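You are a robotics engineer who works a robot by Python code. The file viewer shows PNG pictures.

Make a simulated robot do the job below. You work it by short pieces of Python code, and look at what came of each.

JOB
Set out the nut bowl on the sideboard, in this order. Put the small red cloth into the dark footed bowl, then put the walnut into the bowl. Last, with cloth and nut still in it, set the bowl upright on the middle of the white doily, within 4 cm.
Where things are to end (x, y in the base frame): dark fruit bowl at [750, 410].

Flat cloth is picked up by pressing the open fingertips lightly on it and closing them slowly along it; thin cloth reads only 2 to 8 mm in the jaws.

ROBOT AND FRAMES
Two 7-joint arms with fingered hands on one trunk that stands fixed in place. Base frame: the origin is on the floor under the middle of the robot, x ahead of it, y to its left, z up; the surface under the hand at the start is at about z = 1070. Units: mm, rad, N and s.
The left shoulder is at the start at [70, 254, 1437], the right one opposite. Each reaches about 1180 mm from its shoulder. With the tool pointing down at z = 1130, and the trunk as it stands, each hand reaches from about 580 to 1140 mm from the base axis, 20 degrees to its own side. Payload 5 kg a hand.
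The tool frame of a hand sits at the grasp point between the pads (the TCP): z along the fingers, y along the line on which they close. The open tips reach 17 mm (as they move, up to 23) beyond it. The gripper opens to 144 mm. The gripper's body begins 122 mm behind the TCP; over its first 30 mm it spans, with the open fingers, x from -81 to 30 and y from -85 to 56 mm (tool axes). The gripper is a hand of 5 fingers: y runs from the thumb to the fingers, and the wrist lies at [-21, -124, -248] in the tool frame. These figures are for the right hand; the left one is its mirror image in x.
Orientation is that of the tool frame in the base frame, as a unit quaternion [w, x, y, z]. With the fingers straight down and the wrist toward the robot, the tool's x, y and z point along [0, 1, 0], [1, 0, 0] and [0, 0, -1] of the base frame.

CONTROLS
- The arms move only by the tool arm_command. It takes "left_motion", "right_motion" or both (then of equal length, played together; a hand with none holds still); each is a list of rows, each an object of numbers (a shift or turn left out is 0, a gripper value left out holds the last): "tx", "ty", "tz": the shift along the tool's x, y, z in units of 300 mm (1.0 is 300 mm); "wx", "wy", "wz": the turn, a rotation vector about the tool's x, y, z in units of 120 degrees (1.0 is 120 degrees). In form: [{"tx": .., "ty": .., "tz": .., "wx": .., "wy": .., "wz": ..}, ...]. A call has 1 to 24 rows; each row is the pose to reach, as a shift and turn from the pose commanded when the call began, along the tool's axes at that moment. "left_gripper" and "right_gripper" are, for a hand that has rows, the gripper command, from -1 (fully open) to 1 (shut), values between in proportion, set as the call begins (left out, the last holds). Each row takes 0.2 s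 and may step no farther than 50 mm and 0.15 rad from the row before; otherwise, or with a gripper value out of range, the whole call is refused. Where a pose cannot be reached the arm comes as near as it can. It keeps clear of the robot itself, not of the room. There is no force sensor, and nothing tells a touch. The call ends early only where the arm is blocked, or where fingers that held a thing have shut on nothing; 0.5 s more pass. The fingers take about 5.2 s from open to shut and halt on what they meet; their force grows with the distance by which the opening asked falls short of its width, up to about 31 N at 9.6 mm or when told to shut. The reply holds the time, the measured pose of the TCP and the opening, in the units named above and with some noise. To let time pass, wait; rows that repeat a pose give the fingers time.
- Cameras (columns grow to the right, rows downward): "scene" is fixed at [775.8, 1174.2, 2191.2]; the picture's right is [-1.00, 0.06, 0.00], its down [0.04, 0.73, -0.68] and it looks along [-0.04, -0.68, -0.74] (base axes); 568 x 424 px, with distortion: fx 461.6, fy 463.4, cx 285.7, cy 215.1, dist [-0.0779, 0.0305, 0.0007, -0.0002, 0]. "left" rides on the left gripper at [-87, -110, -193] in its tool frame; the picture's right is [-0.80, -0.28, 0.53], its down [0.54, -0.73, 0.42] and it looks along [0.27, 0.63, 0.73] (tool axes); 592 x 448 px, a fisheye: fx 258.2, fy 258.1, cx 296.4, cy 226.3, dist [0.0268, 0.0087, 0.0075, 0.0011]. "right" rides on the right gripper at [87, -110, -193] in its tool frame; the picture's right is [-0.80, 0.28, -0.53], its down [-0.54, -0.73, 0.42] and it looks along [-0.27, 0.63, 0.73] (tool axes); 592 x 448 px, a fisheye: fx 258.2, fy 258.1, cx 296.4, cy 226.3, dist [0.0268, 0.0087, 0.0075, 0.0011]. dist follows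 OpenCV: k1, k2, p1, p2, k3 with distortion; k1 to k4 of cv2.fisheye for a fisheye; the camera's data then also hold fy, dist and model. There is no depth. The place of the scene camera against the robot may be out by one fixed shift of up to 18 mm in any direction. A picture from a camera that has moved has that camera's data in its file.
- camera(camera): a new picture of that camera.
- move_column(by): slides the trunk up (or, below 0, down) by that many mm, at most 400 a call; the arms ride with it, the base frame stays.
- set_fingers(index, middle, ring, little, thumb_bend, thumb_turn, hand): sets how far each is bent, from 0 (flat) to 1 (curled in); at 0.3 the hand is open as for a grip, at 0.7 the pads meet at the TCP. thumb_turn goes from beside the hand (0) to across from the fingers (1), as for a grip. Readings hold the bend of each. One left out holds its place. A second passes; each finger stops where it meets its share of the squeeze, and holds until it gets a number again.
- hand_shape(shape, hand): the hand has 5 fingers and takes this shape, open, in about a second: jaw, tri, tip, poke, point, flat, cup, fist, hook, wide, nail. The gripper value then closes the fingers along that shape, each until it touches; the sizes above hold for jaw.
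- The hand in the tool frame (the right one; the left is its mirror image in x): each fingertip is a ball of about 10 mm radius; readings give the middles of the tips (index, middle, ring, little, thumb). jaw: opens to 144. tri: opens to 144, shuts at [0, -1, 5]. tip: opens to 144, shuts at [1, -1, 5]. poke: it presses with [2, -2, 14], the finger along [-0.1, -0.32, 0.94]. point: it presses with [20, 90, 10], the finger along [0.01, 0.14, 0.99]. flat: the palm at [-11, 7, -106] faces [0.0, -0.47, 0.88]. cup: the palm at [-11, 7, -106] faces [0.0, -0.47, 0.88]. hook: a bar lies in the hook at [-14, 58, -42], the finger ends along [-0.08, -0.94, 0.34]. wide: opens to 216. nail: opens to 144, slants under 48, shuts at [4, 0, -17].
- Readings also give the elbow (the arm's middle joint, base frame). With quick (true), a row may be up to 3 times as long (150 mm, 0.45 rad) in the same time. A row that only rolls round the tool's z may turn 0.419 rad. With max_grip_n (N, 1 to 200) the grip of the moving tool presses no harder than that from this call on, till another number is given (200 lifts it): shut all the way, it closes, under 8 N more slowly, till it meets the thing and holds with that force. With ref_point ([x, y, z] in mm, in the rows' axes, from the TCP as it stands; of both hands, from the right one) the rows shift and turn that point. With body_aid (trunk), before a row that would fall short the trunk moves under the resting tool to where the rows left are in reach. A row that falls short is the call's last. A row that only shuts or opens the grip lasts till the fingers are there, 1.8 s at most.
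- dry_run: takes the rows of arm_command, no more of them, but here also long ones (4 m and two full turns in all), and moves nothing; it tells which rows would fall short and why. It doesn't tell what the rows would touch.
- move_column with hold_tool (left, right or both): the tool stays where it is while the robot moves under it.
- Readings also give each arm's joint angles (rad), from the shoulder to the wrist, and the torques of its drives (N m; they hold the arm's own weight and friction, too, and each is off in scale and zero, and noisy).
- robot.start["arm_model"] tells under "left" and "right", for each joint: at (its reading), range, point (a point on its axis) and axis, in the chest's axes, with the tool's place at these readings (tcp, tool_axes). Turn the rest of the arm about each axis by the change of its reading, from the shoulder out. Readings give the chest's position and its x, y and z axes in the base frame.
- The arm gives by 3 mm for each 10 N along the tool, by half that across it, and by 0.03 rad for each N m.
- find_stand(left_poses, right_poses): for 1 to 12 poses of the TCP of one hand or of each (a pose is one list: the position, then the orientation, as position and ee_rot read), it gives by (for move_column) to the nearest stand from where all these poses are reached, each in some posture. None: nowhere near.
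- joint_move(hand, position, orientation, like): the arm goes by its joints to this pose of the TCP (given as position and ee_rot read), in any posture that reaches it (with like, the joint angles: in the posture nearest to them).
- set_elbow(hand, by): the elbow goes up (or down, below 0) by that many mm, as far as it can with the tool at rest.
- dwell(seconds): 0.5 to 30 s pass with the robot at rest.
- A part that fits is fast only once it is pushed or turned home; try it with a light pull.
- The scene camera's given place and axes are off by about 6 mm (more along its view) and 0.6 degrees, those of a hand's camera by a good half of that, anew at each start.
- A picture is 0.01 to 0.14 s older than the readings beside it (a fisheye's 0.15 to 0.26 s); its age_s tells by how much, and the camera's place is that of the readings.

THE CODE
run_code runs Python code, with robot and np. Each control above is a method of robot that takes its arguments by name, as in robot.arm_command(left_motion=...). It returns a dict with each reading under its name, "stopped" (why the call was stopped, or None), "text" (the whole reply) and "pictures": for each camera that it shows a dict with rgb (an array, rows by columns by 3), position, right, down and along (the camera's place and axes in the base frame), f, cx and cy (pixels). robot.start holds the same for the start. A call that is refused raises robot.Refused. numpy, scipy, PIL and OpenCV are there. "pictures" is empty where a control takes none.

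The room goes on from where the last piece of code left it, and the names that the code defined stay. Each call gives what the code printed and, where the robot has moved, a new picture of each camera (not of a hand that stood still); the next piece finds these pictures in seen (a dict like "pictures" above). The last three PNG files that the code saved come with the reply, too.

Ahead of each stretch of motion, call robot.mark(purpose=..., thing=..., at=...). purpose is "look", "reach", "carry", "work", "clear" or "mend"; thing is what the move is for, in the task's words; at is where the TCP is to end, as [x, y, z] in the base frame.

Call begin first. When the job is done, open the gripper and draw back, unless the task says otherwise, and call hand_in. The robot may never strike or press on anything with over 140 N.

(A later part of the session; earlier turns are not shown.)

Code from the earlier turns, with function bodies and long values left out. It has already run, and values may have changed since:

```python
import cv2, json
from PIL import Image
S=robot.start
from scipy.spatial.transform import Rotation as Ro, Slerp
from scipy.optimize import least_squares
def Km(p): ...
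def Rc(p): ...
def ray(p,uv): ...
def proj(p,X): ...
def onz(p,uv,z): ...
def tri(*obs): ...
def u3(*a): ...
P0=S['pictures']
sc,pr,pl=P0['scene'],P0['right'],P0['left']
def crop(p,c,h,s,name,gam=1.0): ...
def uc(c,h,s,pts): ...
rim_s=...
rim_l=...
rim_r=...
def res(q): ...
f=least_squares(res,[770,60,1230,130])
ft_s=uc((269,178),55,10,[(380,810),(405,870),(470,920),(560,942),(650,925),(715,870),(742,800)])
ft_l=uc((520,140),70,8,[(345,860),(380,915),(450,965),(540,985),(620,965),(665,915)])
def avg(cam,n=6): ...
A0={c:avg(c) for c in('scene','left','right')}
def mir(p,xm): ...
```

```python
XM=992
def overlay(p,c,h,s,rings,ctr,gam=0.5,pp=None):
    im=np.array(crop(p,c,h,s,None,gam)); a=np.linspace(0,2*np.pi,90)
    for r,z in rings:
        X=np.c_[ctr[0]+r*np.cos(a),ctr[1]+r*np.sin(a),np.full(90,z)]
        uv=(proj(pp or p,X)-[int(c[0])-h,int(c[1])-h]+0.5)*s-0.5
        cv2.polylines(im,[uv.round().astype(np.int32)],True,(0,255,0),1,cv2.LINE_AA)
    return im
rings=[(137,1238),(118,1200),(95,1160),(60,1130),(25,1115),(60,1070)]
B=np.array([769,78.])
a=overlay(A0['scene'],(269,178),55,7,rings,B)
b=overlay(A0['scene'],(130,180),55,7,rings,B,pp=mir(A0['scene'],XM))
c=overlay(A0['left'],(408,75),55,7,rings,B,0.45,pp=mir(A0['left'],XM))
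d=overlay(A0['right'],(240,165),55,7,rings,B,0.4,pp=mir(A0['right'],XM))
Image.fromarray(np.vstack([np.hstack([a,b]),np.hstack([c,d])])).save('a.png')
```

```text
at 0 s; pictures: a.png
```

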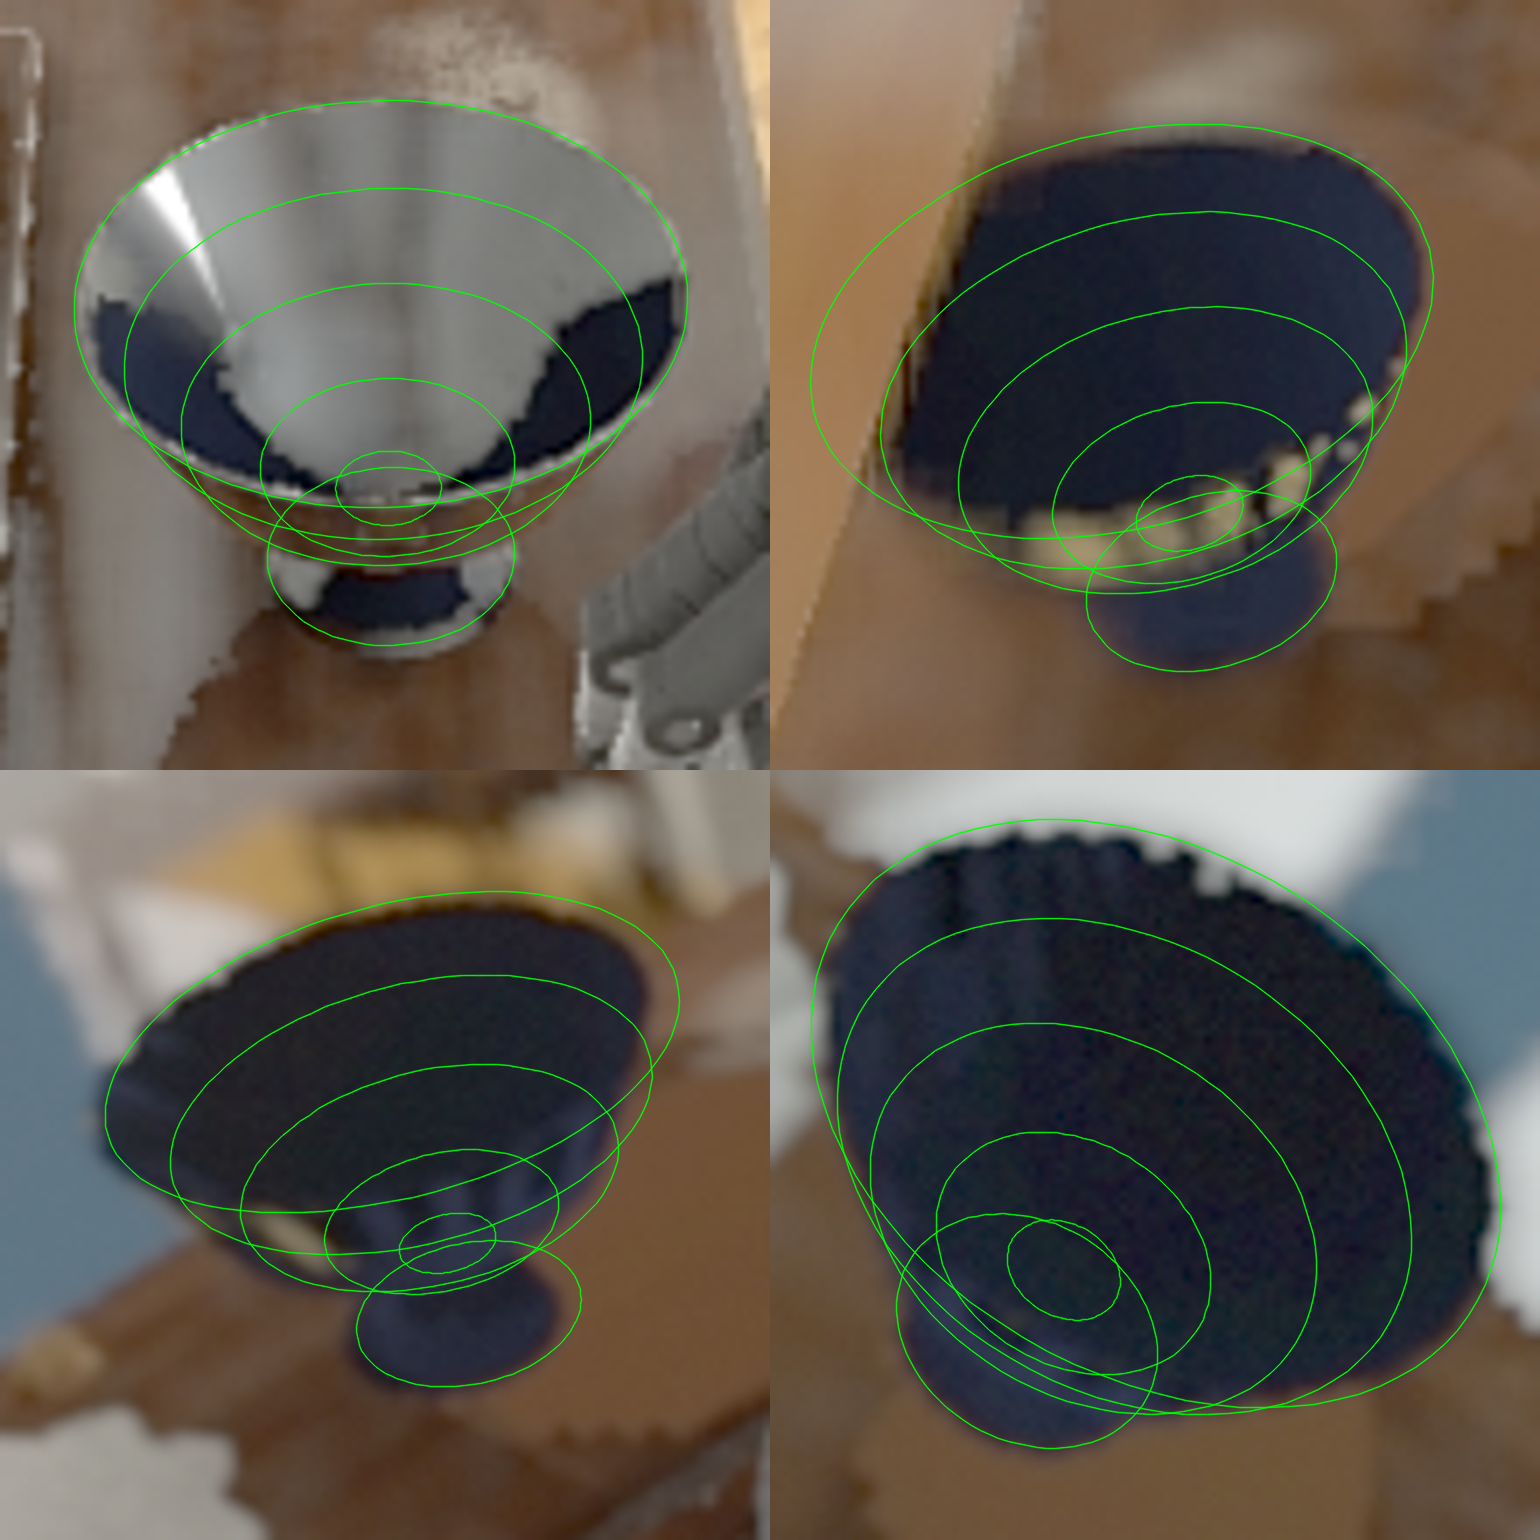

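```python
def q2R(q): return Ro.from_quat([q[1],q[2],q[3],q[0]]).as_matrix()
def R2q(R): x,y,z,w=Ro.from_matrix(R).as_quat(); return [w,x,y,z]
R0=np.array([[0,1,0],[1,0,0],[0,0,-1.]])
def Rz(d): return Ro.from_euler('z',d,degrees=True).as_matrix()
def Rx(d): return Ro.from_euler('x',d,degrees=True).as_matrix()
def Ry(d): return Ro.from_euler('y',d,degrees=True).as_matrix()
CMD={h:(np.array(S[h+'_position'],float),R0.copy()) for h in('left','right')}
LAST=S
AM=S['arm_model']
def fk(h,q,st=None,pts=False):
    st=st or LAST; m=AM[h];R=np.eye(3);t=np.zeros(3);P=[];AX=[]
    for i in range(7):
        a=np.array(m['axis'][i]);p=np.array(m['point'][i]);P.append(R@p+t);AX.append(R@a)
        Ri=Ro.from_rotvec(a/np.linalg.norm(a)*(q[i]-m['at'][i])).as_matrix()
        t=t+R@(p-Ri@p);R=R@Ri
    C=np.array(st['chest axes']).T;c=np.array(st['chest position'])
    X=C@(R@np.array(m['tcp'])+t)+c;Rt=C@R@np.array(m['tool_axes']).T
    if pts: return X,Rt,np.array(P)@C.T+c,np.array(AX)@C.T
    return X,Rt
def jac(h,q,st=None):
    X,Rt,P,AX=fk(h,q,st,True); return np.vstack([np.cross(AX,X-P).T/1000,AX.T])
def ik(h,X,R,q0,st=None):
    rg=np.array(AM[h]['range']);q0=np.clip(q0,rg[:,0]+.011,rg[:,1]-.011)
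    def r(q):
        x,Rt=fk(h,q,st);return np.r_[x-X,300*Ro.from_matrix(Rt@R.T).as_rotvec(),2*(q-q0)]
    s=least_squares(r,q0,bounds=(rg[:,0]+.01,rg[:,1]-.01));return s.x,np.linalg.norm(s.fun[:6])
def rows(h,poses,base=None):
    p0,Rb=base or CMD[h];out=[]
    for p,R in poses:
        t=Rb.T@(np.array(p)-p0)/300;w=Ro.from_matrix(Rb.T@R).as_rotvec()/np.radians(120)
        out.append(dict(zip(('tx','ty','tz','wx','wy','wz'),map(float,np.r_[t,w]))))
    return out
def rimpose(h,c,phi,a=28,r=124,z=1216,opt='A'):
    s=1 if h=='left' else -1
    n=Rz(phi)@np.array([0,s,0.]);a=np.radians(a);up=np.array([0,0,1.])
    tz=-n*np.sin(a)-up*np.cos(a);ty=n*np.cos(a)-up*np.sin(a)
    if opt=='B':ty=-ty
    return np.r_[c[0],c[1],z]+n*r,np.c_[np.cross(ty,tz),ty,tz]
G=np.array([750,411.])
print(fk('left',S['left_joint angles'])[0],fk('right',S['right_joint angles'])[0])
for opt in 'AB':
  for phi in(-20,0,20):
    L=[rimpose('left',c,phi,opt=opt) for c in(B,G)];Rr=[rimpose('right',c,phi,opt=opt) for c in(B,G)]
    r=robot.find_stand(left_poses=[list(map(float,list(p)+R2q(R))) for p,R in L],right_poses=[list(map(float,list(p)+R2q(R))) for p,R in Rr])
    print(opt,phi,r['text'][:200])
    for h,PP in(('left',L),('right',Rr)):
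        q=np.array(S[h+'_joint angles'])
        for p,R in PP:
            q,e=ik(h,p,R,q);print('  ',h,[round(x,2) for x in q.tolist()],round(e,1),fk(h,q,pts=True)[2][[3,5]].round().tolist())
```

```text
[ 611.9  553.4 1495.2] [ 822.9  -49.9 1507.7]
A -20 by: 0.0
   left [1.31, 0.54, -1.02, 1.42, 1.12, -2.0, 1.93] 0.0 [[478.0, 467.0, 1348.0], [794.0, 208.0, 1494.0]]
   left [1.3, 0.93, -0.97, 1.28, 1.13, -1.86, 1.43] 0.0 [[364.0, 613.0, 1373.0], [775.0, 541.0, 1494.0]]
   right [1.42, 0.41, -1.23, 1.58, 1.42, -2.0, 2.99] 20.1 [[509.0, -408.0, 1380.0], [719.0, -46.0, 1492.0]]
   right [1.45, -0.35, -1.16, 0.84, 1.17, -2.0, 2.99] 23.5 [[496.0, -62.0, 1399.0], [709.0, 304.0, 1493.0]]
A 0 by: 0.0
   left [1.36, 0.64, -1.14, 1.58, 1.29, -2.0, 2.42] 0.1 [[459.0, 507.0, 1369.0], [748.0, 209.0, 1494.0]]
   left [1.34, 1.06, -1.11, 1.45, 1.27, -1.86, 1.87] 0.0 [[320.0, 648.0, 1394.0], [729.0, 542.0, 1494.0]]
   right [1.41, 0.38, -1.2, 1.49, 1.3, -2.0, 2.59] 0.0 [[512.0, -397.0, 1376.0], [748.0, -53.0, 1494.0]]
   right [1.51, -0.3, -1.27, 0.84, 1.23, -1.9, 2.65] 0.0 [[506.0, -84.0, 1419.0], [729.0, 280.0, 1494.0]]
A 20 by: None
   left [1.39, 0.69, -1.2, 1.72, 1.43, -2.0, 2.9] 0.1 [[448.0, 525.0, 1380.0], [704.0, 194.0, 1494.0]]
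   left [1.37, 1.16, -1.18, 1.61, 1.38, -1.89, 2.31] 0.0 [[285.0, 669.0, 1406.0], [685.0, 527.0, 1494.0]]
   right [1.36, 0.29, -1.09, 1.32, 1.11, -2.0, 2.09] 0.0 [[519.0, -359.0, 1358.0], [794.0, -52.0, 1494.0]]
   right [1.61, -0.39, -1.42, 0.54, 1.34, -1.75, 2.13] 0.6 [[488.0, -43.0, 1456.0], [774.0, 280.0, 1493.0]]
B -20 by: None
   left [1.13, 0.32, -0.34, 0.81, 1.69, -2.0, -1.41] 0.1 [[488.0, 390.0, 1274.0], [909.0, 400.0, 1377.0]]
   left [1.6, 0.73, -1.96, 0.42, 2.85, -2.0, -2.05] 47.1 [[441.0, 540.0, 1434.0], [837.0, 712.0, 1392.0]]
   right [0.63, 0.28, -0.23, 1.84, 1.24, -1.43, -0.54] 0.0 [[364.0, -374.0, 1092.0], [669.0, -258.0, 1377.0]]
   right [0.73, -0.16, -0.57, 1.63, 0.78, -1.23, -0.34] 0.0 [[397.0, -159.0, 1114.0], [650.0, 75.0, 1377.0]]
B 0 by: None
   left [0.84, 0.46, -0.22, 1.36, 1.69, -1.7, -1.03] 0.0 [[406.0, 454.0, 1178.0], [790.0, 428.0, 1377.0]]
   left [1.1, 0.81, -0.42, 0.71, 1.93, -2.0, -1.53] 0.1 [[382.0, 581.0, 1314.0], [771.0, 761.0, 1377.0]]
   right [0.81, 0.15, -0.14, 1.44, 1.39, -1.72, -0.92] 0.0 [[429.0, -317.0, 1142.0], [790.0, -272.0, 1377.0]]
   right [0.88, -0.24, -0.4, 1.25, 1.1, -1.4, -0.83] 0.0 [[439.0, -130.0, 1175.0], [771.0, 61.0, 1377.0]]
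B 20 by: None
   left [0.61, 0.6, -0.19, 1.77, 1.57, -1.37, -0.68] 0.0 [[322.0, 511.0, 1136.0], [669.0, 414.0, 1377.0]]
   left [0.62, 0.85, 0.08, 1.28, 1.84, -1.72, -1.13] 0.0 [[277.0, 607.0, 1208.0], [650.0, 747.0, 1377.0]]
   right [1.08, 0.06, -0.16, 0.9, 1.42, -1.95, -1.3] 0.0 [[497.0, -277.0, 1245.0], [909.0, -244.0, 1377.0]]
   right [1.26, -0.34, -0.28, 0.47, 1.3, -1.57, -1.37] 0.0 [[496.0, -88.0, 1335.0], [890.0, 89.0, 1377.0]]
at 0 s; pictures: scene
```

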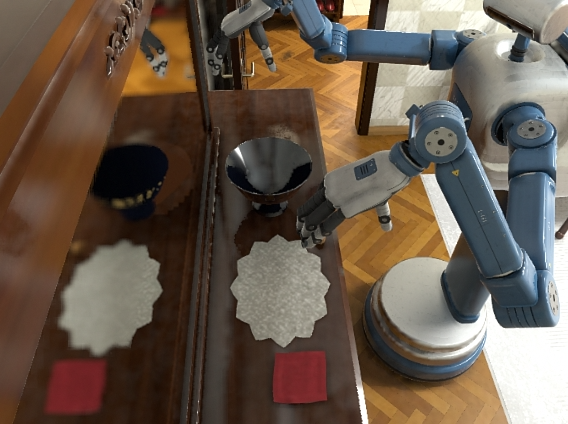

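```python
from scipy.special import comb
def bez(ctrl,n,ease=(1,1),ramp=0.3):
    C=np.array(ctrl,float);k=len(C)-1;u=np.linspace(0,1,400)
    P=sum(comb(k,i)*(u**i*(1-u)**(k-i))[:,None]*C[i] for i in range(k+1))
    L=np.r_[0,np.cumsum(np.linalg.norm(np.diff(P,axis=0),axis=1))]+u*1e-6
    t=np.linspace(0,1,401);v=np.ones(401)
    if ease[0]: v=np.minimum(v,np.sin(np.minimum(t/ramp,1)*np.pi/2))
    if ease[1]: v=np.minimum(v,np.sin(np.minimum((1-t)/ramp,1)*np.pi/2))
    s=np.r_[0,np.cumsum((v[1:]+v[:-1])/2)];s/=s[-1];s=np.interp(np.arange(1,n+1)/n,t,s)
    return np.array([np.interp(s*L[-1],L,P[:,j]) for j in range(3)]).T,s
def path(h,ctrl,n,R=None,ease=(1,1),rs=(0,1),start=None,ramp=0.3):
    p0,Ra=start or CMD[h];R=Ra if R is None else R
    P,s=bez([p0]+list(ctrl),n,ease,ramp);w=Ro.from_matrix(R@Ra.T).as_rotvec()
    f=np.clip((s-rs[0])/(rs[1]-rs[0]),0,1)
    return [(P[i],Ro.from_rotvec(w*f[i]).as_matrix()@Ra) for i in range(n)]
def steps(h,ps):
    a=[CMD[h]]+list(ps)
    return round(max(np.linalg.norm(a[i+1][0]-a[i][0]) for i in range(len(ps))),1),round(max(Ro.from_matrix(a[i+1][1]@a[i][1].T).magnitude() for i in range(len(ps))),3)
def gv(w): return float(np.clip(1-w/72.,-1,1))
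LOG=[]
def rep(r,hs):
    print('t',r['clock'],'stopped',r['stopped'],'chest',r['chest position'])
    for h in hs:
        e=Ro.from_matrix(q2R(r[h+'_ee_rot'])@CMD[h][1].T).as_rotvec()*1000
        print(h,'pos',r[h+'_position'],'err',np.array(r[h+'_position'])-CMD[h][0],'mrad',e,'w',r[h+'_gripper_width'])
        print('  tips',r[h+'_fingertips'],'bend',r[h+'_bend']);print('  q',r[h+'_joint angles'],'tau',r[h+'_joint torques'],'elbow',r[h+'_elbow'])
def go(left=None,right=None,**kw):
    global LAST
    hs=[]
    for h,ps in(('left',left),('right',right)):
        if ps is not None: kw[h+'_motion']=rows(h,ps);hs.append(h)
    r=robot.arm_command(**kw)
    for h,ps in(('left',left),('right',right)):
        if ps is not None: CMD[h]=(np.array(ps[-1][0],float),ps[-1][1])
    LAST=r;LOG.append(r);rep(r,hs)
    if r['stopped']: print(r['text'])
    return r
def dry(left=None,right=None):
    kw={h+'_motion':rows(h,ps) for h,ps in(('left',left),('right',right)) if ps is not None}
    print([steps(h,ps) for h,ps in(('left',left),('right',right)) if ps is not None]);t=robot.dry_run(**kw)['text'];print(t);return t
ps=path('left',[(700,667,1380),(712,683,1260),(712,683,1135)],13)
dry(left=ps)
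robot.mark(purpose='reach',thing='small red cloth',at=[712,683,1088])
r=go(left=ps,left_gripper=gv(76))
print(r['text'])
```

```text
[(np.float64(39.7), 0.0)]
every row is in reach
left fingertips at the last pose, as now bent (base frame): [[791.0, 673.0, 1132.0], [792.0, 698.0, 1131.0], [793.0, 721.0, 1137.0], [790.0, 743.0, 1163.0], [627.0, 682.0, 1134.0]]
t 3.8 stopped None chest [8.1, 3.5, 1437.4]
left pos [711.0, 680.2, 1138.5] err [-1.  -2.8  3.5] mrad [-2.8  2.8  0. ] w 75.2
  tips [[-7.2, 48.3, 6.8], [15.0, 48.1, 5.4], [38.9, 49.7, -0.1], [60.1, 51.7, -16.8], [0.4, -49.1, 3.5]] bend [0.49, 0.49, 0.49, 0.49, 0.49, 1.0]
  q [0.412, 1.328, -0.284, 1.599, 1.285, -1.066, 0.106] tau [26.4, 33.41, 19.2, 3.67, 0.18, 2.11, 0.21] elbow [150.6, 704.8, 1337.5]
clock: 3.8
left_position: [711.0, 680.2, 1138.5]
left_ee_rot: [0.0, 0.707, 0.707, -0.002]
left_gripper_width: 75.2
left_shape: jaw
left_bend: [0.49, 0.49, 0.49, 0.49, 0.49, 1.0]
left_fingertips: [[-7.2, 48.3, 6.8], [15.0, 48.1, 5.4], [38.9, 49.7, -0.1], [60.1, 51.7, -16.8], [0.4, -49.1, 3.5]]
left_joint angles: [0.412, 1.328, -0.284, 1.599, 1.285, -1.066, 0.106]
left_joint torques: [26.4, 33.41, 19.2, 3.67, 0.18, 2.11, 0.21]
left_elbow: [150.6, 704.8, 1337.5]
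right_position: [832.0, -45.3, 1503.0]
right_ee_rot: [0.0, 0.707, 0.707, -0.001]
right_gripper_width: 143.7
right_shape: jaw
right_bend: [0.3, 0.3, 0.3, 0.3, 0.3, 0.97]
right_fingertips: [[9.0, 80.8, 5.3], [-16.0, 81.6, 6.4], [-38.6, 83.0, -0.1], [-60.8, 79.1, -26.9], [0.2, -82.9, 3.5]]
right_joint angles: [1.515, 0.182, -0.686, 1.422, 0.682, -1.998, 0.705]
right_joint torques: [49.18, 0.17, 9.19, 3.94, -1.35, 1.83, 0.2]
right_elbow: [534.8, -315.9, 1438.7]
left joints allow a turn about the tool's z of: [1.92, -3.142]
trunk travel left (down, up): [-534.0, 406.0]
chest position: [8.1, 3.5, 1437.4]
chest axes: [[1.0, 0.0, -0.0056], [0.0, 1.0, -0.0028], [0.0056, 0.0028, 1.0]]
at 4 s; pictures: scene, left
```

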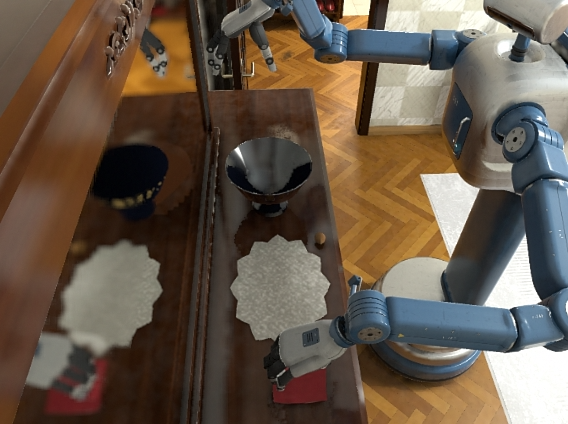

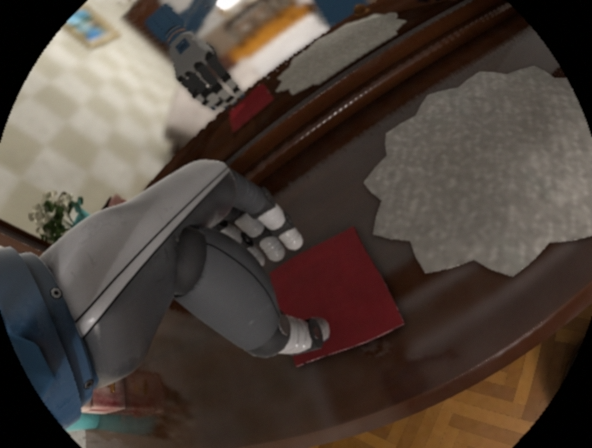

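```python
A1={c:avg(c) for c in('scene','left')}
print(A1['left']['position'])
def big(p,name,s=3,gam=0.7,pts=None):
    im=np.array(Image.fromarray((255*(p['rgb']/255.)**gam).astype(np.uint8)).resize((p['rgb'].shape[1]*s,p['rgb'].shape[0]*s),Image.BICUBIC))
    if pts is not None:
        for u in (proj(p,pts)+.5)*s-.5: cv2.circle(im,(int(round(u[0])),int(round(u[1]))),3,(0,255,0),-1)
    Image.fromarray(im).save(name)
def tips(h,r=None):
    r=r or LAST; return np.array(r[h+'_position'])+np.array(r[h+'_fingertips'])@q2R(r[h+'_ee_rot']).T
big(A1['left'],'a.png',pts=tips('left'));big(A1['scene'],'b.png',pts=tips('left'))
crop(A0['left'],(400,270),105,7,'c.png',0.7)
print(robot.camera(camera='scene')['text'])
```

```text
[ 600.6  595.  1332.2]
taken
at 4 s; pictures: a.png, b.png, c.png
```

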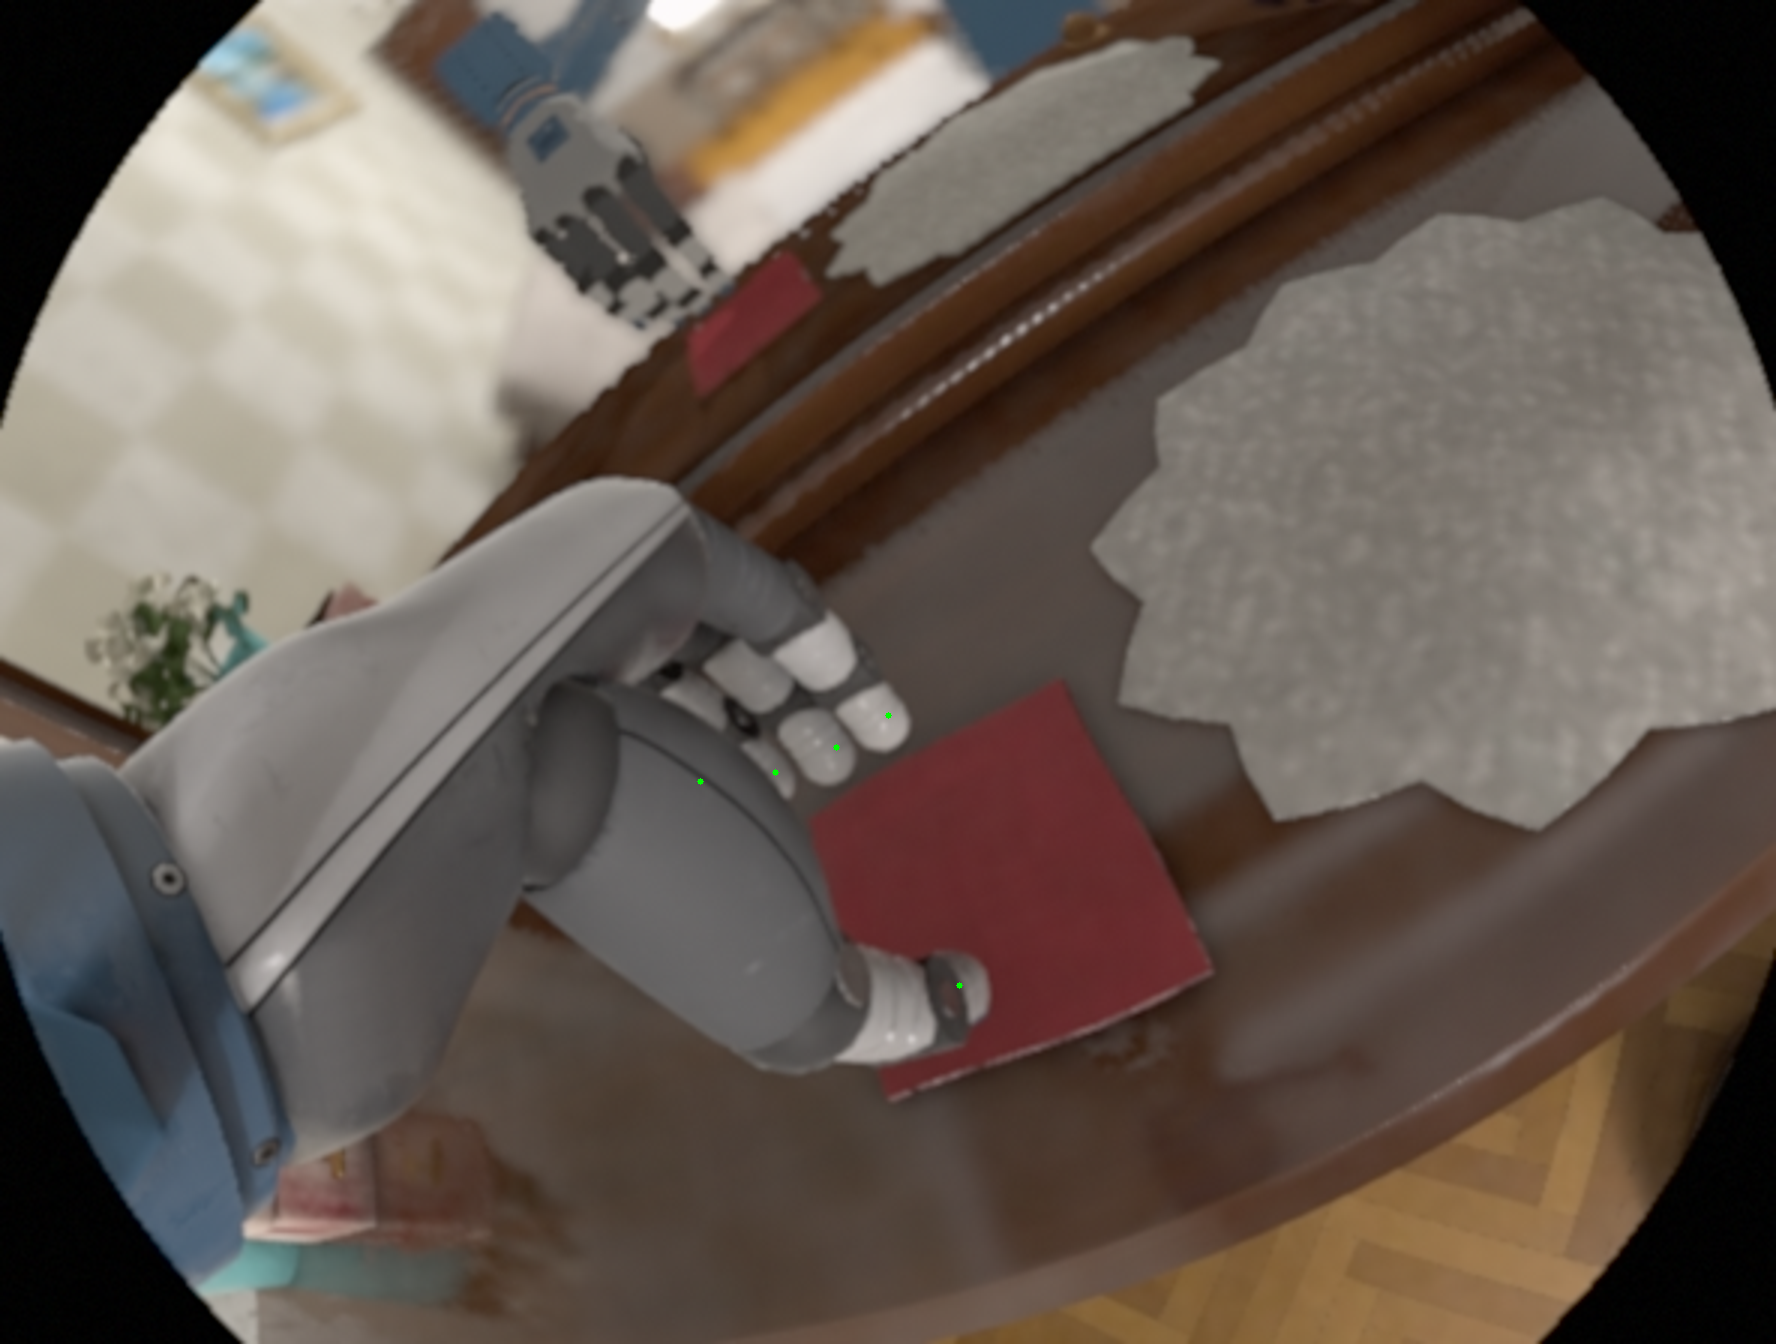

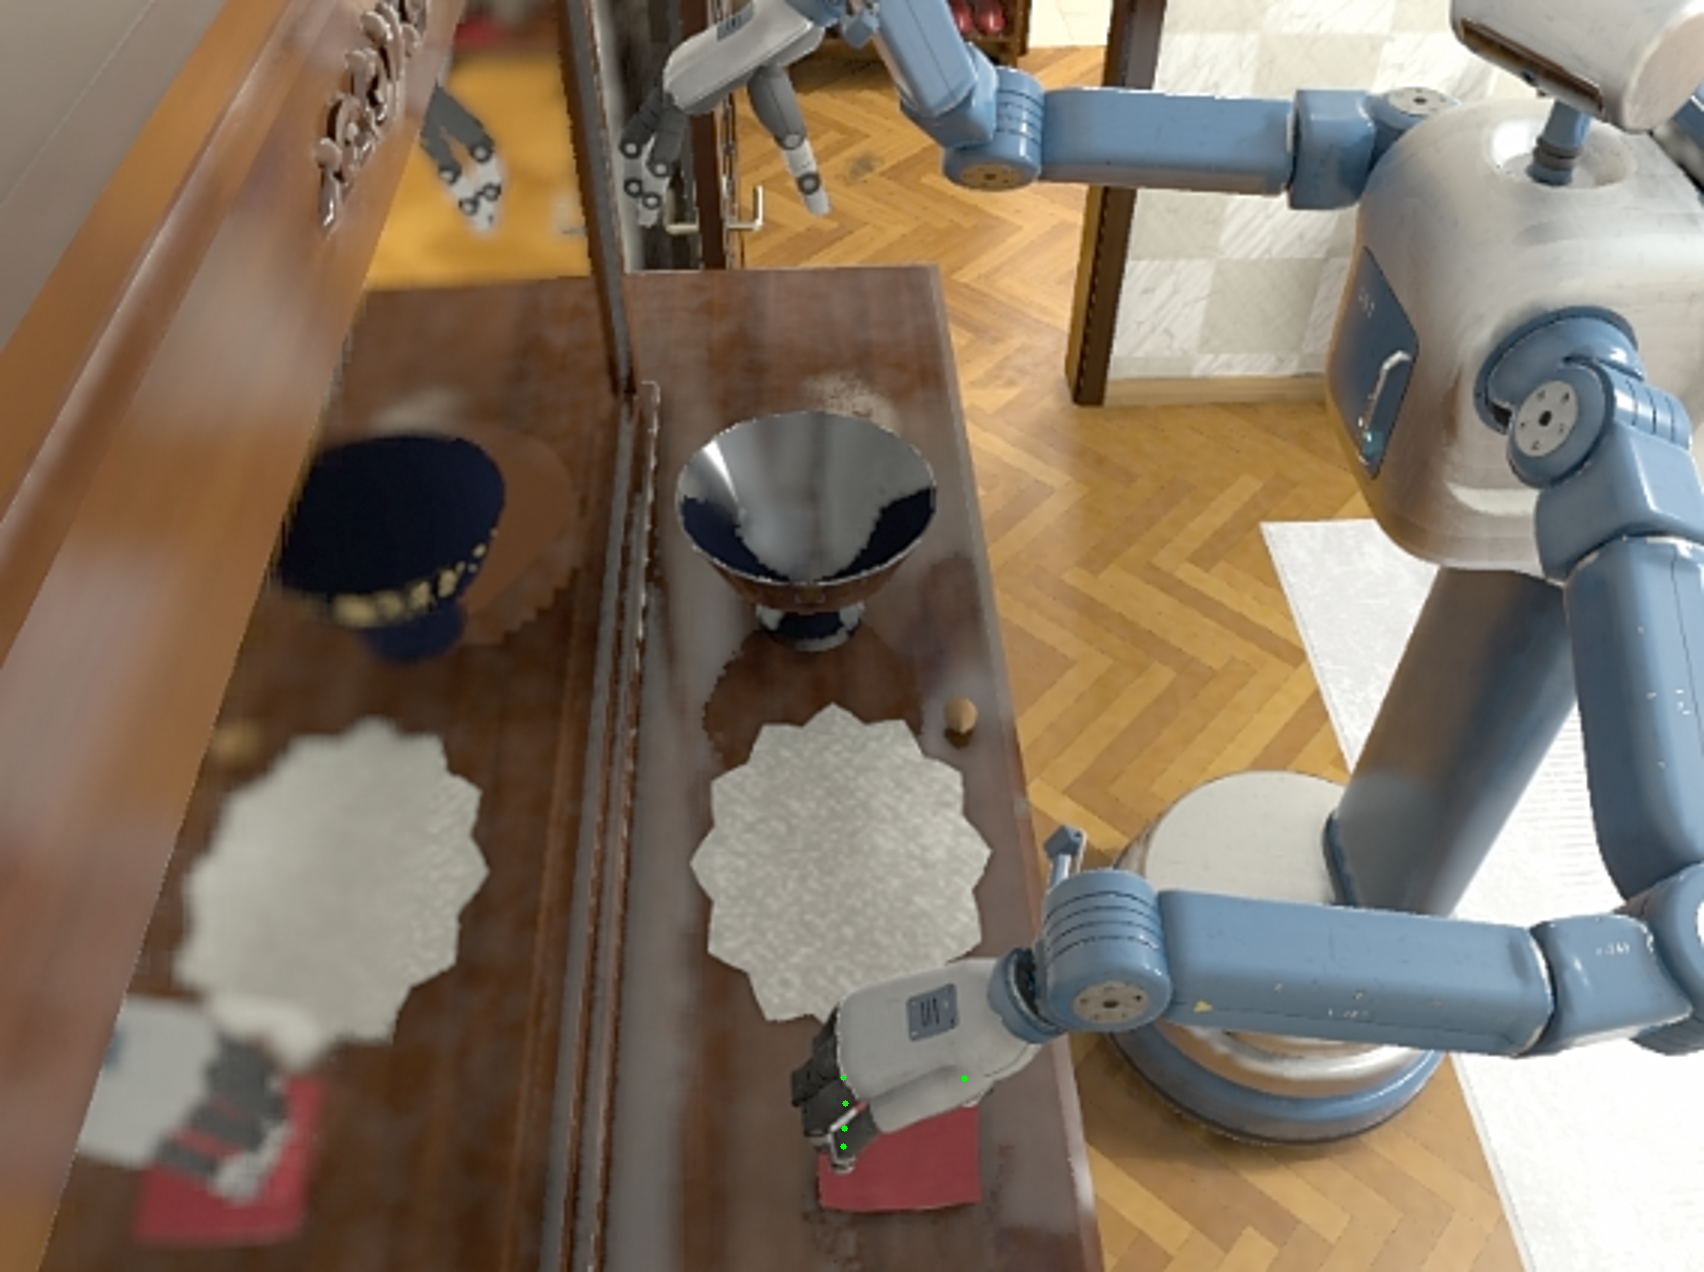

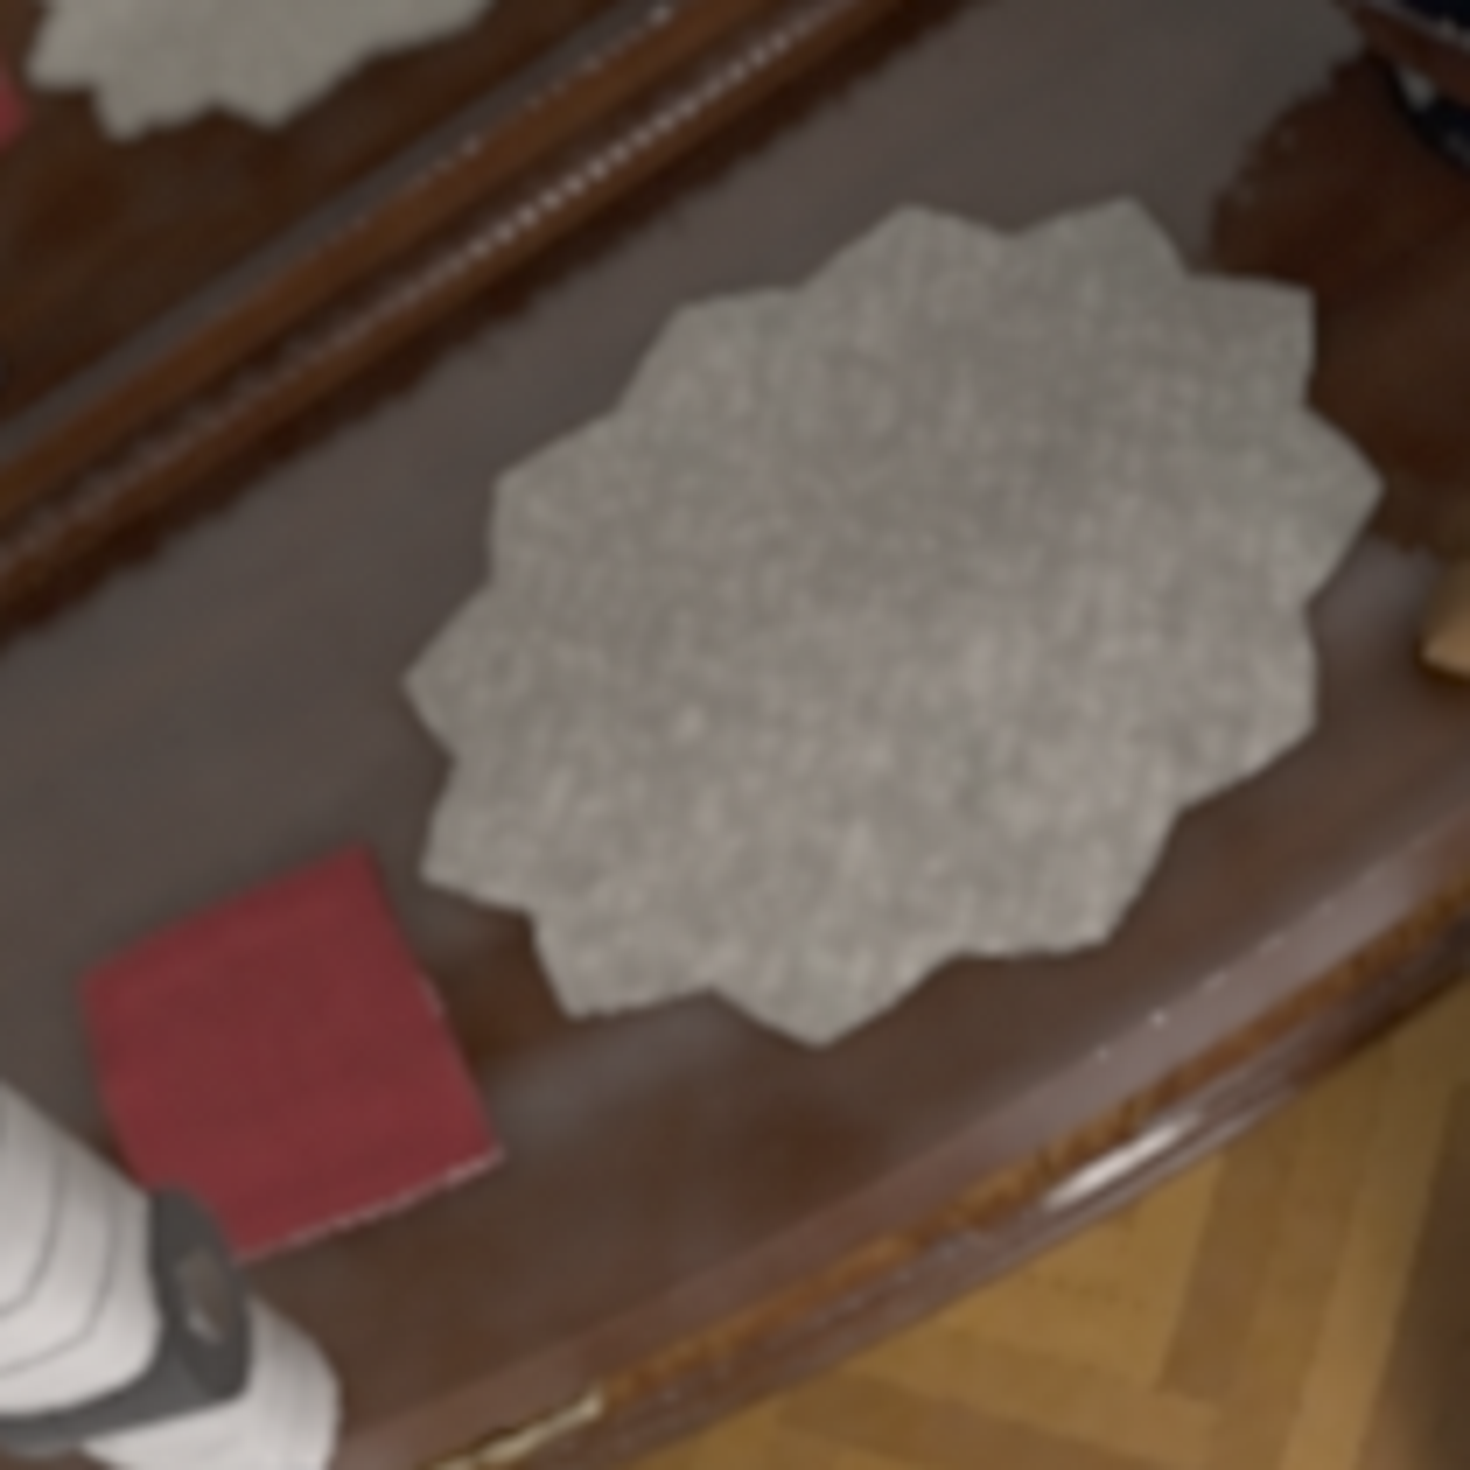

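```python
c0=lambda *a: uc((400,270),105,7,a)
# doily tips d0 (-y end), going via +x side to d6 (+y end), back on the -x side
OBS=[]
def add(p,cam,d): 
    for k,uv in d.items(): OBS.append((p,cam,k,np.array(uv,float)))
add(A1['scene'],'scene',dict(d0=u3(835,702),d1=u3(762,725),d2=u3(710,781),d3=u3(690,864),d4=u3(707,953),d5=u3(768,1021),d6=u3(852,1043),d7=u3(933,1012),d8=u3(984,942),d9=u3(992,852),d10=u3(961,772),d11=u3(905,720)))
add(A0['scene'],'scene',dict(c0=u3(826,1060),c1=u3(976,1053),c2=u3(820,1206),c3=u3(981,1201)))
add(A1['scene'],'scene',dict(n=u3(960,715)))
add(A0['left'],'left',dict(d0=c0(1313,290),d1=c0(1133,195),d2=c0(908,202),d3=c0(682,305),d4=c0(497,478),d5=c0(402,683),d6=c0(421,878),d7=c0(570,1019),d8=c0(820,1049),d9=c0(1106,942),d10=c0(1317,730),d11=c0(1385,487),c0=c0(364,842),c1=c0(502,1158),c2=c0(78,978),n=u3(1519,759)))
add(A1['left'],'left',dict(d2=u3(1601,196),d3=u3(1440,212),d4=u3(1283,282),d5=u3(1157,398),d6=u3(1090,548),d7=u3(1118,703),d8=u3(1276,822),d9=u3(1539,831)))
print(onz(A1['left'],u3((1601,196),(1440,212),(1283,282),(1157,398),(1090,548),(1118,703),(1276,822),(1539,831)),1068))
print(onz(A0['left'],[o[3] for o in OBS if o[0] is A0['left']],1068))
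```

```text
[[ 825.9  247.2 1068. ]
 [ 878.3  316.  1068. ]
 [ 898.2  413.1 1068. ]
 [ 878.5  510.  1068. ]
 [ 824.   581.2 1068. ]
 [ 751.1  607.  1068. ]
 [ 677.8  580.6 1068. ]
 [ 625.4  509.1 1068. ]]
[[ 752.2  218.3 1068. ]
 [ 825.3  246.2 1068. ]
 [ 878.5  316.5 1068. ]
 [ 897.2  413.5 1068. ]
 [ 877.3  512.2 1068. ]
 [ 822.6  583.  1068. ]
 [ 749.2  608.6 1068. ]
 [ 675.   581.4 1068. ]
 [ 622.9  510.2 1068. ]
 [ 604.4  412.1 1068. ]
 [ 624.1  315.9 1068. ]
 [ 678.2  245.8 1068. ]
 [ 773.3  622.6 1068. ]
 [ 642.1  623.6 1068. ]
 [ 782.   751.7 1068. ]
 [ 622.9  247.7 1068. ]]
at 4 s; pictures: none, as the robot has not moved
```

```python
OBS=[o for o in OBS if o[0] is not A1['left']]
add(A1['left'],'left',dict(d1=u3(1601,196),d2=u3(1440,212),d3=u3(1283,282),d4=u3(1157,398),d5=u3(1090,548),d6=u3(1118,703),d7=u3(1276,822),d8=u3(1539,831),c0=u3(1061,679),c1=u3(1214,972),c3=u3(888,1102),c2=u3(807,821)))
add(A0['right'],'right',dict(d10=u3(48,966),d2=u3(243,694),d3=u3(180,613),d4=u3(88,567),n=u3(105,1023)))
def adj(p,c):
    q=dict(p);R=Rc(p);q['position']=p['position']+R@c[:3];R=R@Ro.from_rotvec(c[3:]/1000).as_matrix();q['right'],q['down'],q['along']=R.T;return q
def bundle(verbose=True):
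    keys=sorted({o[2] for o in OBS});cams=['scene','left','right']
    X0=[onz(*[(o[0],o[3]) for o in OBS if o[2]==k][0],1070)[0] for k in keys]
    def r(v):
        C=dict(zip(cams,v[:18].reshape(3,6)));X=dict(zip(keys,v[23:].reshape(-1,3)));out=[]
        for p,cam,k,uv in OBS: out+=list((proj(adj(p,C[cam]),X[k])[0]-uv)/(0.8 if k=='n' else 0.4))
        for p,cam,rr in RIM:
            Y=onz(adj(p,C[cam]),rr,v[20]);out+=list((np.hypot(Y[:,0]-v[18],Y[:,1]-v[19])-v[21])/1.5)
        out+=list(C['scene']/[10,10,14,8,8,8])+list(C['left']/[2.5,2.5,4,5,5,5])+list(C['right']/[2.5,2.5,4,5,5,5])
        out+=[(X[k][2]-v[22])/0.3 for k in keys if k[0]=='d']
        return np.array(out)
    s=least_squares(r,np.r_[np.zeros(18),769,78,1238,137,1068,np.ravel(X0)]);v=s.x
    C=dict(zip(cams,v[:18].reshape(3,6)));X=dict(zip(keys,v[23:].reshape(-1,3)))
    sd=np.sqrt(np.diag(np.linalg.inv(s.jac.T@s.jac)))
    print('rms',np.std(s.fun),C,'\nrim',v[18:22],sd[18:22],'doily z',v[22].round(1),sd[22].round(1),'centre',np.mean([X[k] for k in keys if k[0]=='d'],0))
    print({k:X[k] for k in keys if k[0]!='d'});return C,X,v[18:22]
RIM=[(sc,'scene',rim_s),(pl,'left',rim_l),(pr,'right',rim_r)]
CAL,XP,RM=bundle()
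```

```text
rms 0.7100207249106486 {'scene': array([ 2.1, -6.4, 12.5,  0.1, -2.2, -5.6]), 'left': array([ 1.7, -0.4, -4.6,  4.6,  2.1,  2.3]), 'right': array([-1.9, -2.3,  1.6,  0.1, -1.3,  6.9])} 
rim [ 768.9   78.7 1245.9  135.2] [2.6 2.1 2.7 0.4] doily z 1071.3 2.6 centre [ 748.3  408.8 1071.3]
{'c0': array([ 770.9,  617.4, 1073.2]), 'c1': array([ 640.7,  619.1, 1074.6]), 'c2': array([ 778.8,  745.7, 1076. ]), 'c3': array([ 649.3,  747.7, 1075.2]), 'n': array([ 617.5,  248.3, 1084.4])}
at 4 s; pictures: none, as the robot has not moved
```

```python
CMD['left']=(np.array([711.0,680.2,1138.5]),R0.copy())
def dF(h,a,b):
    J=jac(h,b[h+'_joint angles'],b);d=np.array(b[h+'_joint torques'])-np.array(a[h+'_joint torques'])
    return np.linalg.lstsq(J[:3].T,-d,rcond=None)[0]
ra=LAST
r=go(left=path('left',[(710,677,1100),(710,677,1088)],5,R=Ry(-1.5)@R0,ramp=0.5))
print(dF('left',ra,r))
```

```text
t 5.1 stopped None chest [8.0, 3.4, 1437.5]
left pos [710.4, 677.6, 1088.3] err [0.4 0.6 0.3] mrad [-5.6  3.6 -2.9] w 75.6
  tips [[-7.2, 48.3, 6.8], [15.0, 48.1, 5.4], [38.9, 49.7, -0.1], [60.1, 51.7, -16.8], [0.4, -49.1, 3.5]] bend [0.49, 0.49, 0.49, 0.49, 0.49, 1.0]
  q [0.312, 1.323, -0.283, 1.602, 1.264, -0.948, 0.12] tau [23.57, 33.31, 17.21, 3.23, 0.12, 1.87, 0.03] elbow [138.8, 704.4, 1329.8]
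[ 2.5 -0.5  2.5]
at 5 s; pictures: scene, left
```

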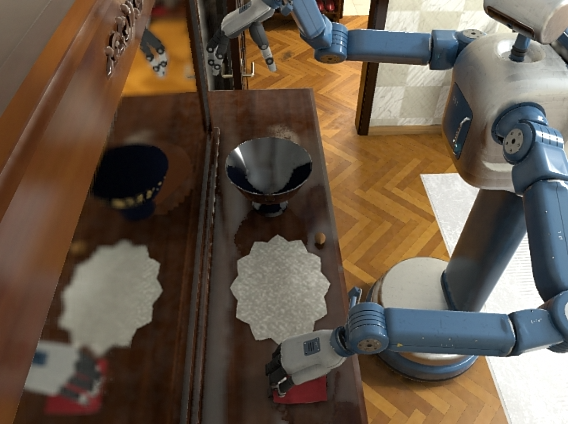

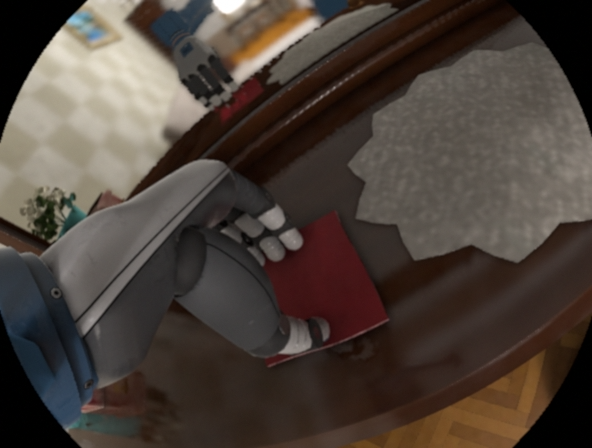

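```python
ra=LAST
r=go(left=path('left',[(711,677,1084)],2))
print(dF('left',ra,r))
p=avg('left');crop(p,(320,290),85,8,'a.png',0.6)
```

```text
t 5.7 stopped None chest [6.5, 1.7, 1437.7]
left pos [711.0, 677.5, 1087.1] err [0.  0.5 3.1] mrad [-4.2  7.8 -2.9] w 75.6
  tips [[-8.1, 46.7, 6.7], [15.2, 48.4, 4.7], [38.9, 49.7, -0.1], [60.1, 51.7, -16.8], [-0.2, -49.8, 4.4]] bend [0.49, 0.49, 0.49, 0.49, 0.48, 1.0]
  q [0.321, 1.314, -0.288, 1.593, 1.262, -0.955, 0.112] tau [18.72, 30.29, 13.47, 1.08, -0.17, 1.2, -0.19] elbow [139.8, 703.5, 1326.5]
[-2.4 -1.7  8.5]
at 6 s; pictures: scene, a.png
```

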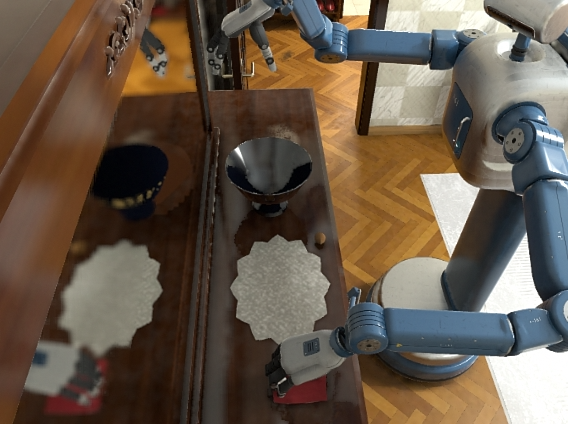

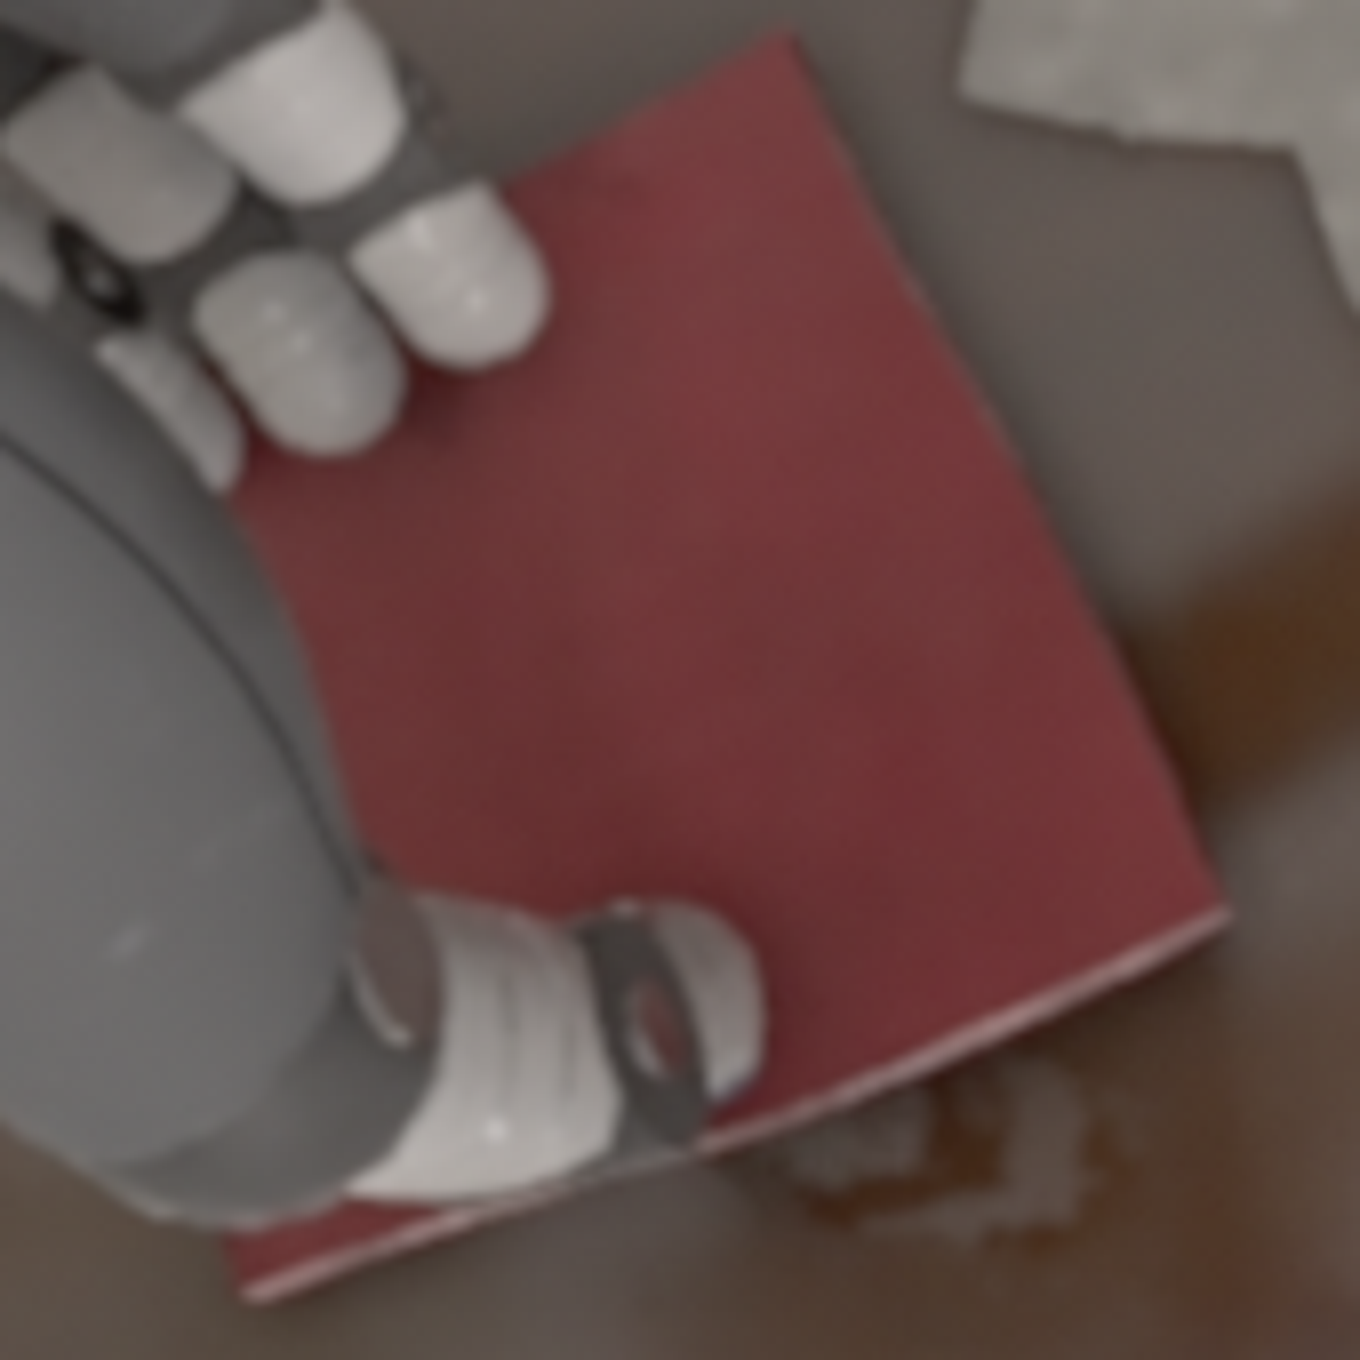

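```python
r=go(left=path('left',[(711,677,1084.7)],13),left_gripper=1.0)
print(dF('left',ra,r))
p=avg('left');crop(p,(320,290),85,8,'a.png',0.6)
```

```text
t 11.5 stopped None chest [6.6, 4.0, 1437.6]
left pos [709.9, 678.9, 1088.8] err [-1.1  1.9  4.1] mrad [ 2.9  0.7 -2.8] w 0.4
  tips [[-8.6, 1.2, 5.8], [14.9, 1.3, 5.2], [39.0, 3.5, 1.3], [61.4, 6.0, -17.8], [-0.4, -23.8, 2.3]] bend [0.71, 0.72, 0.71, 0.71, 0.61, 1.0]
  q [0.309, 1.323, -0.284, 1.602, 1.253, -0.941, 0.122] tau [20.2, 30.97, 14.63, 3.62, 0.28, 1.18, 0.07] elbow [141.0, 705.5, 1330.3]
[1.2 1.5 4.2]
at 12 s; pictures: scene, left, a.png
```

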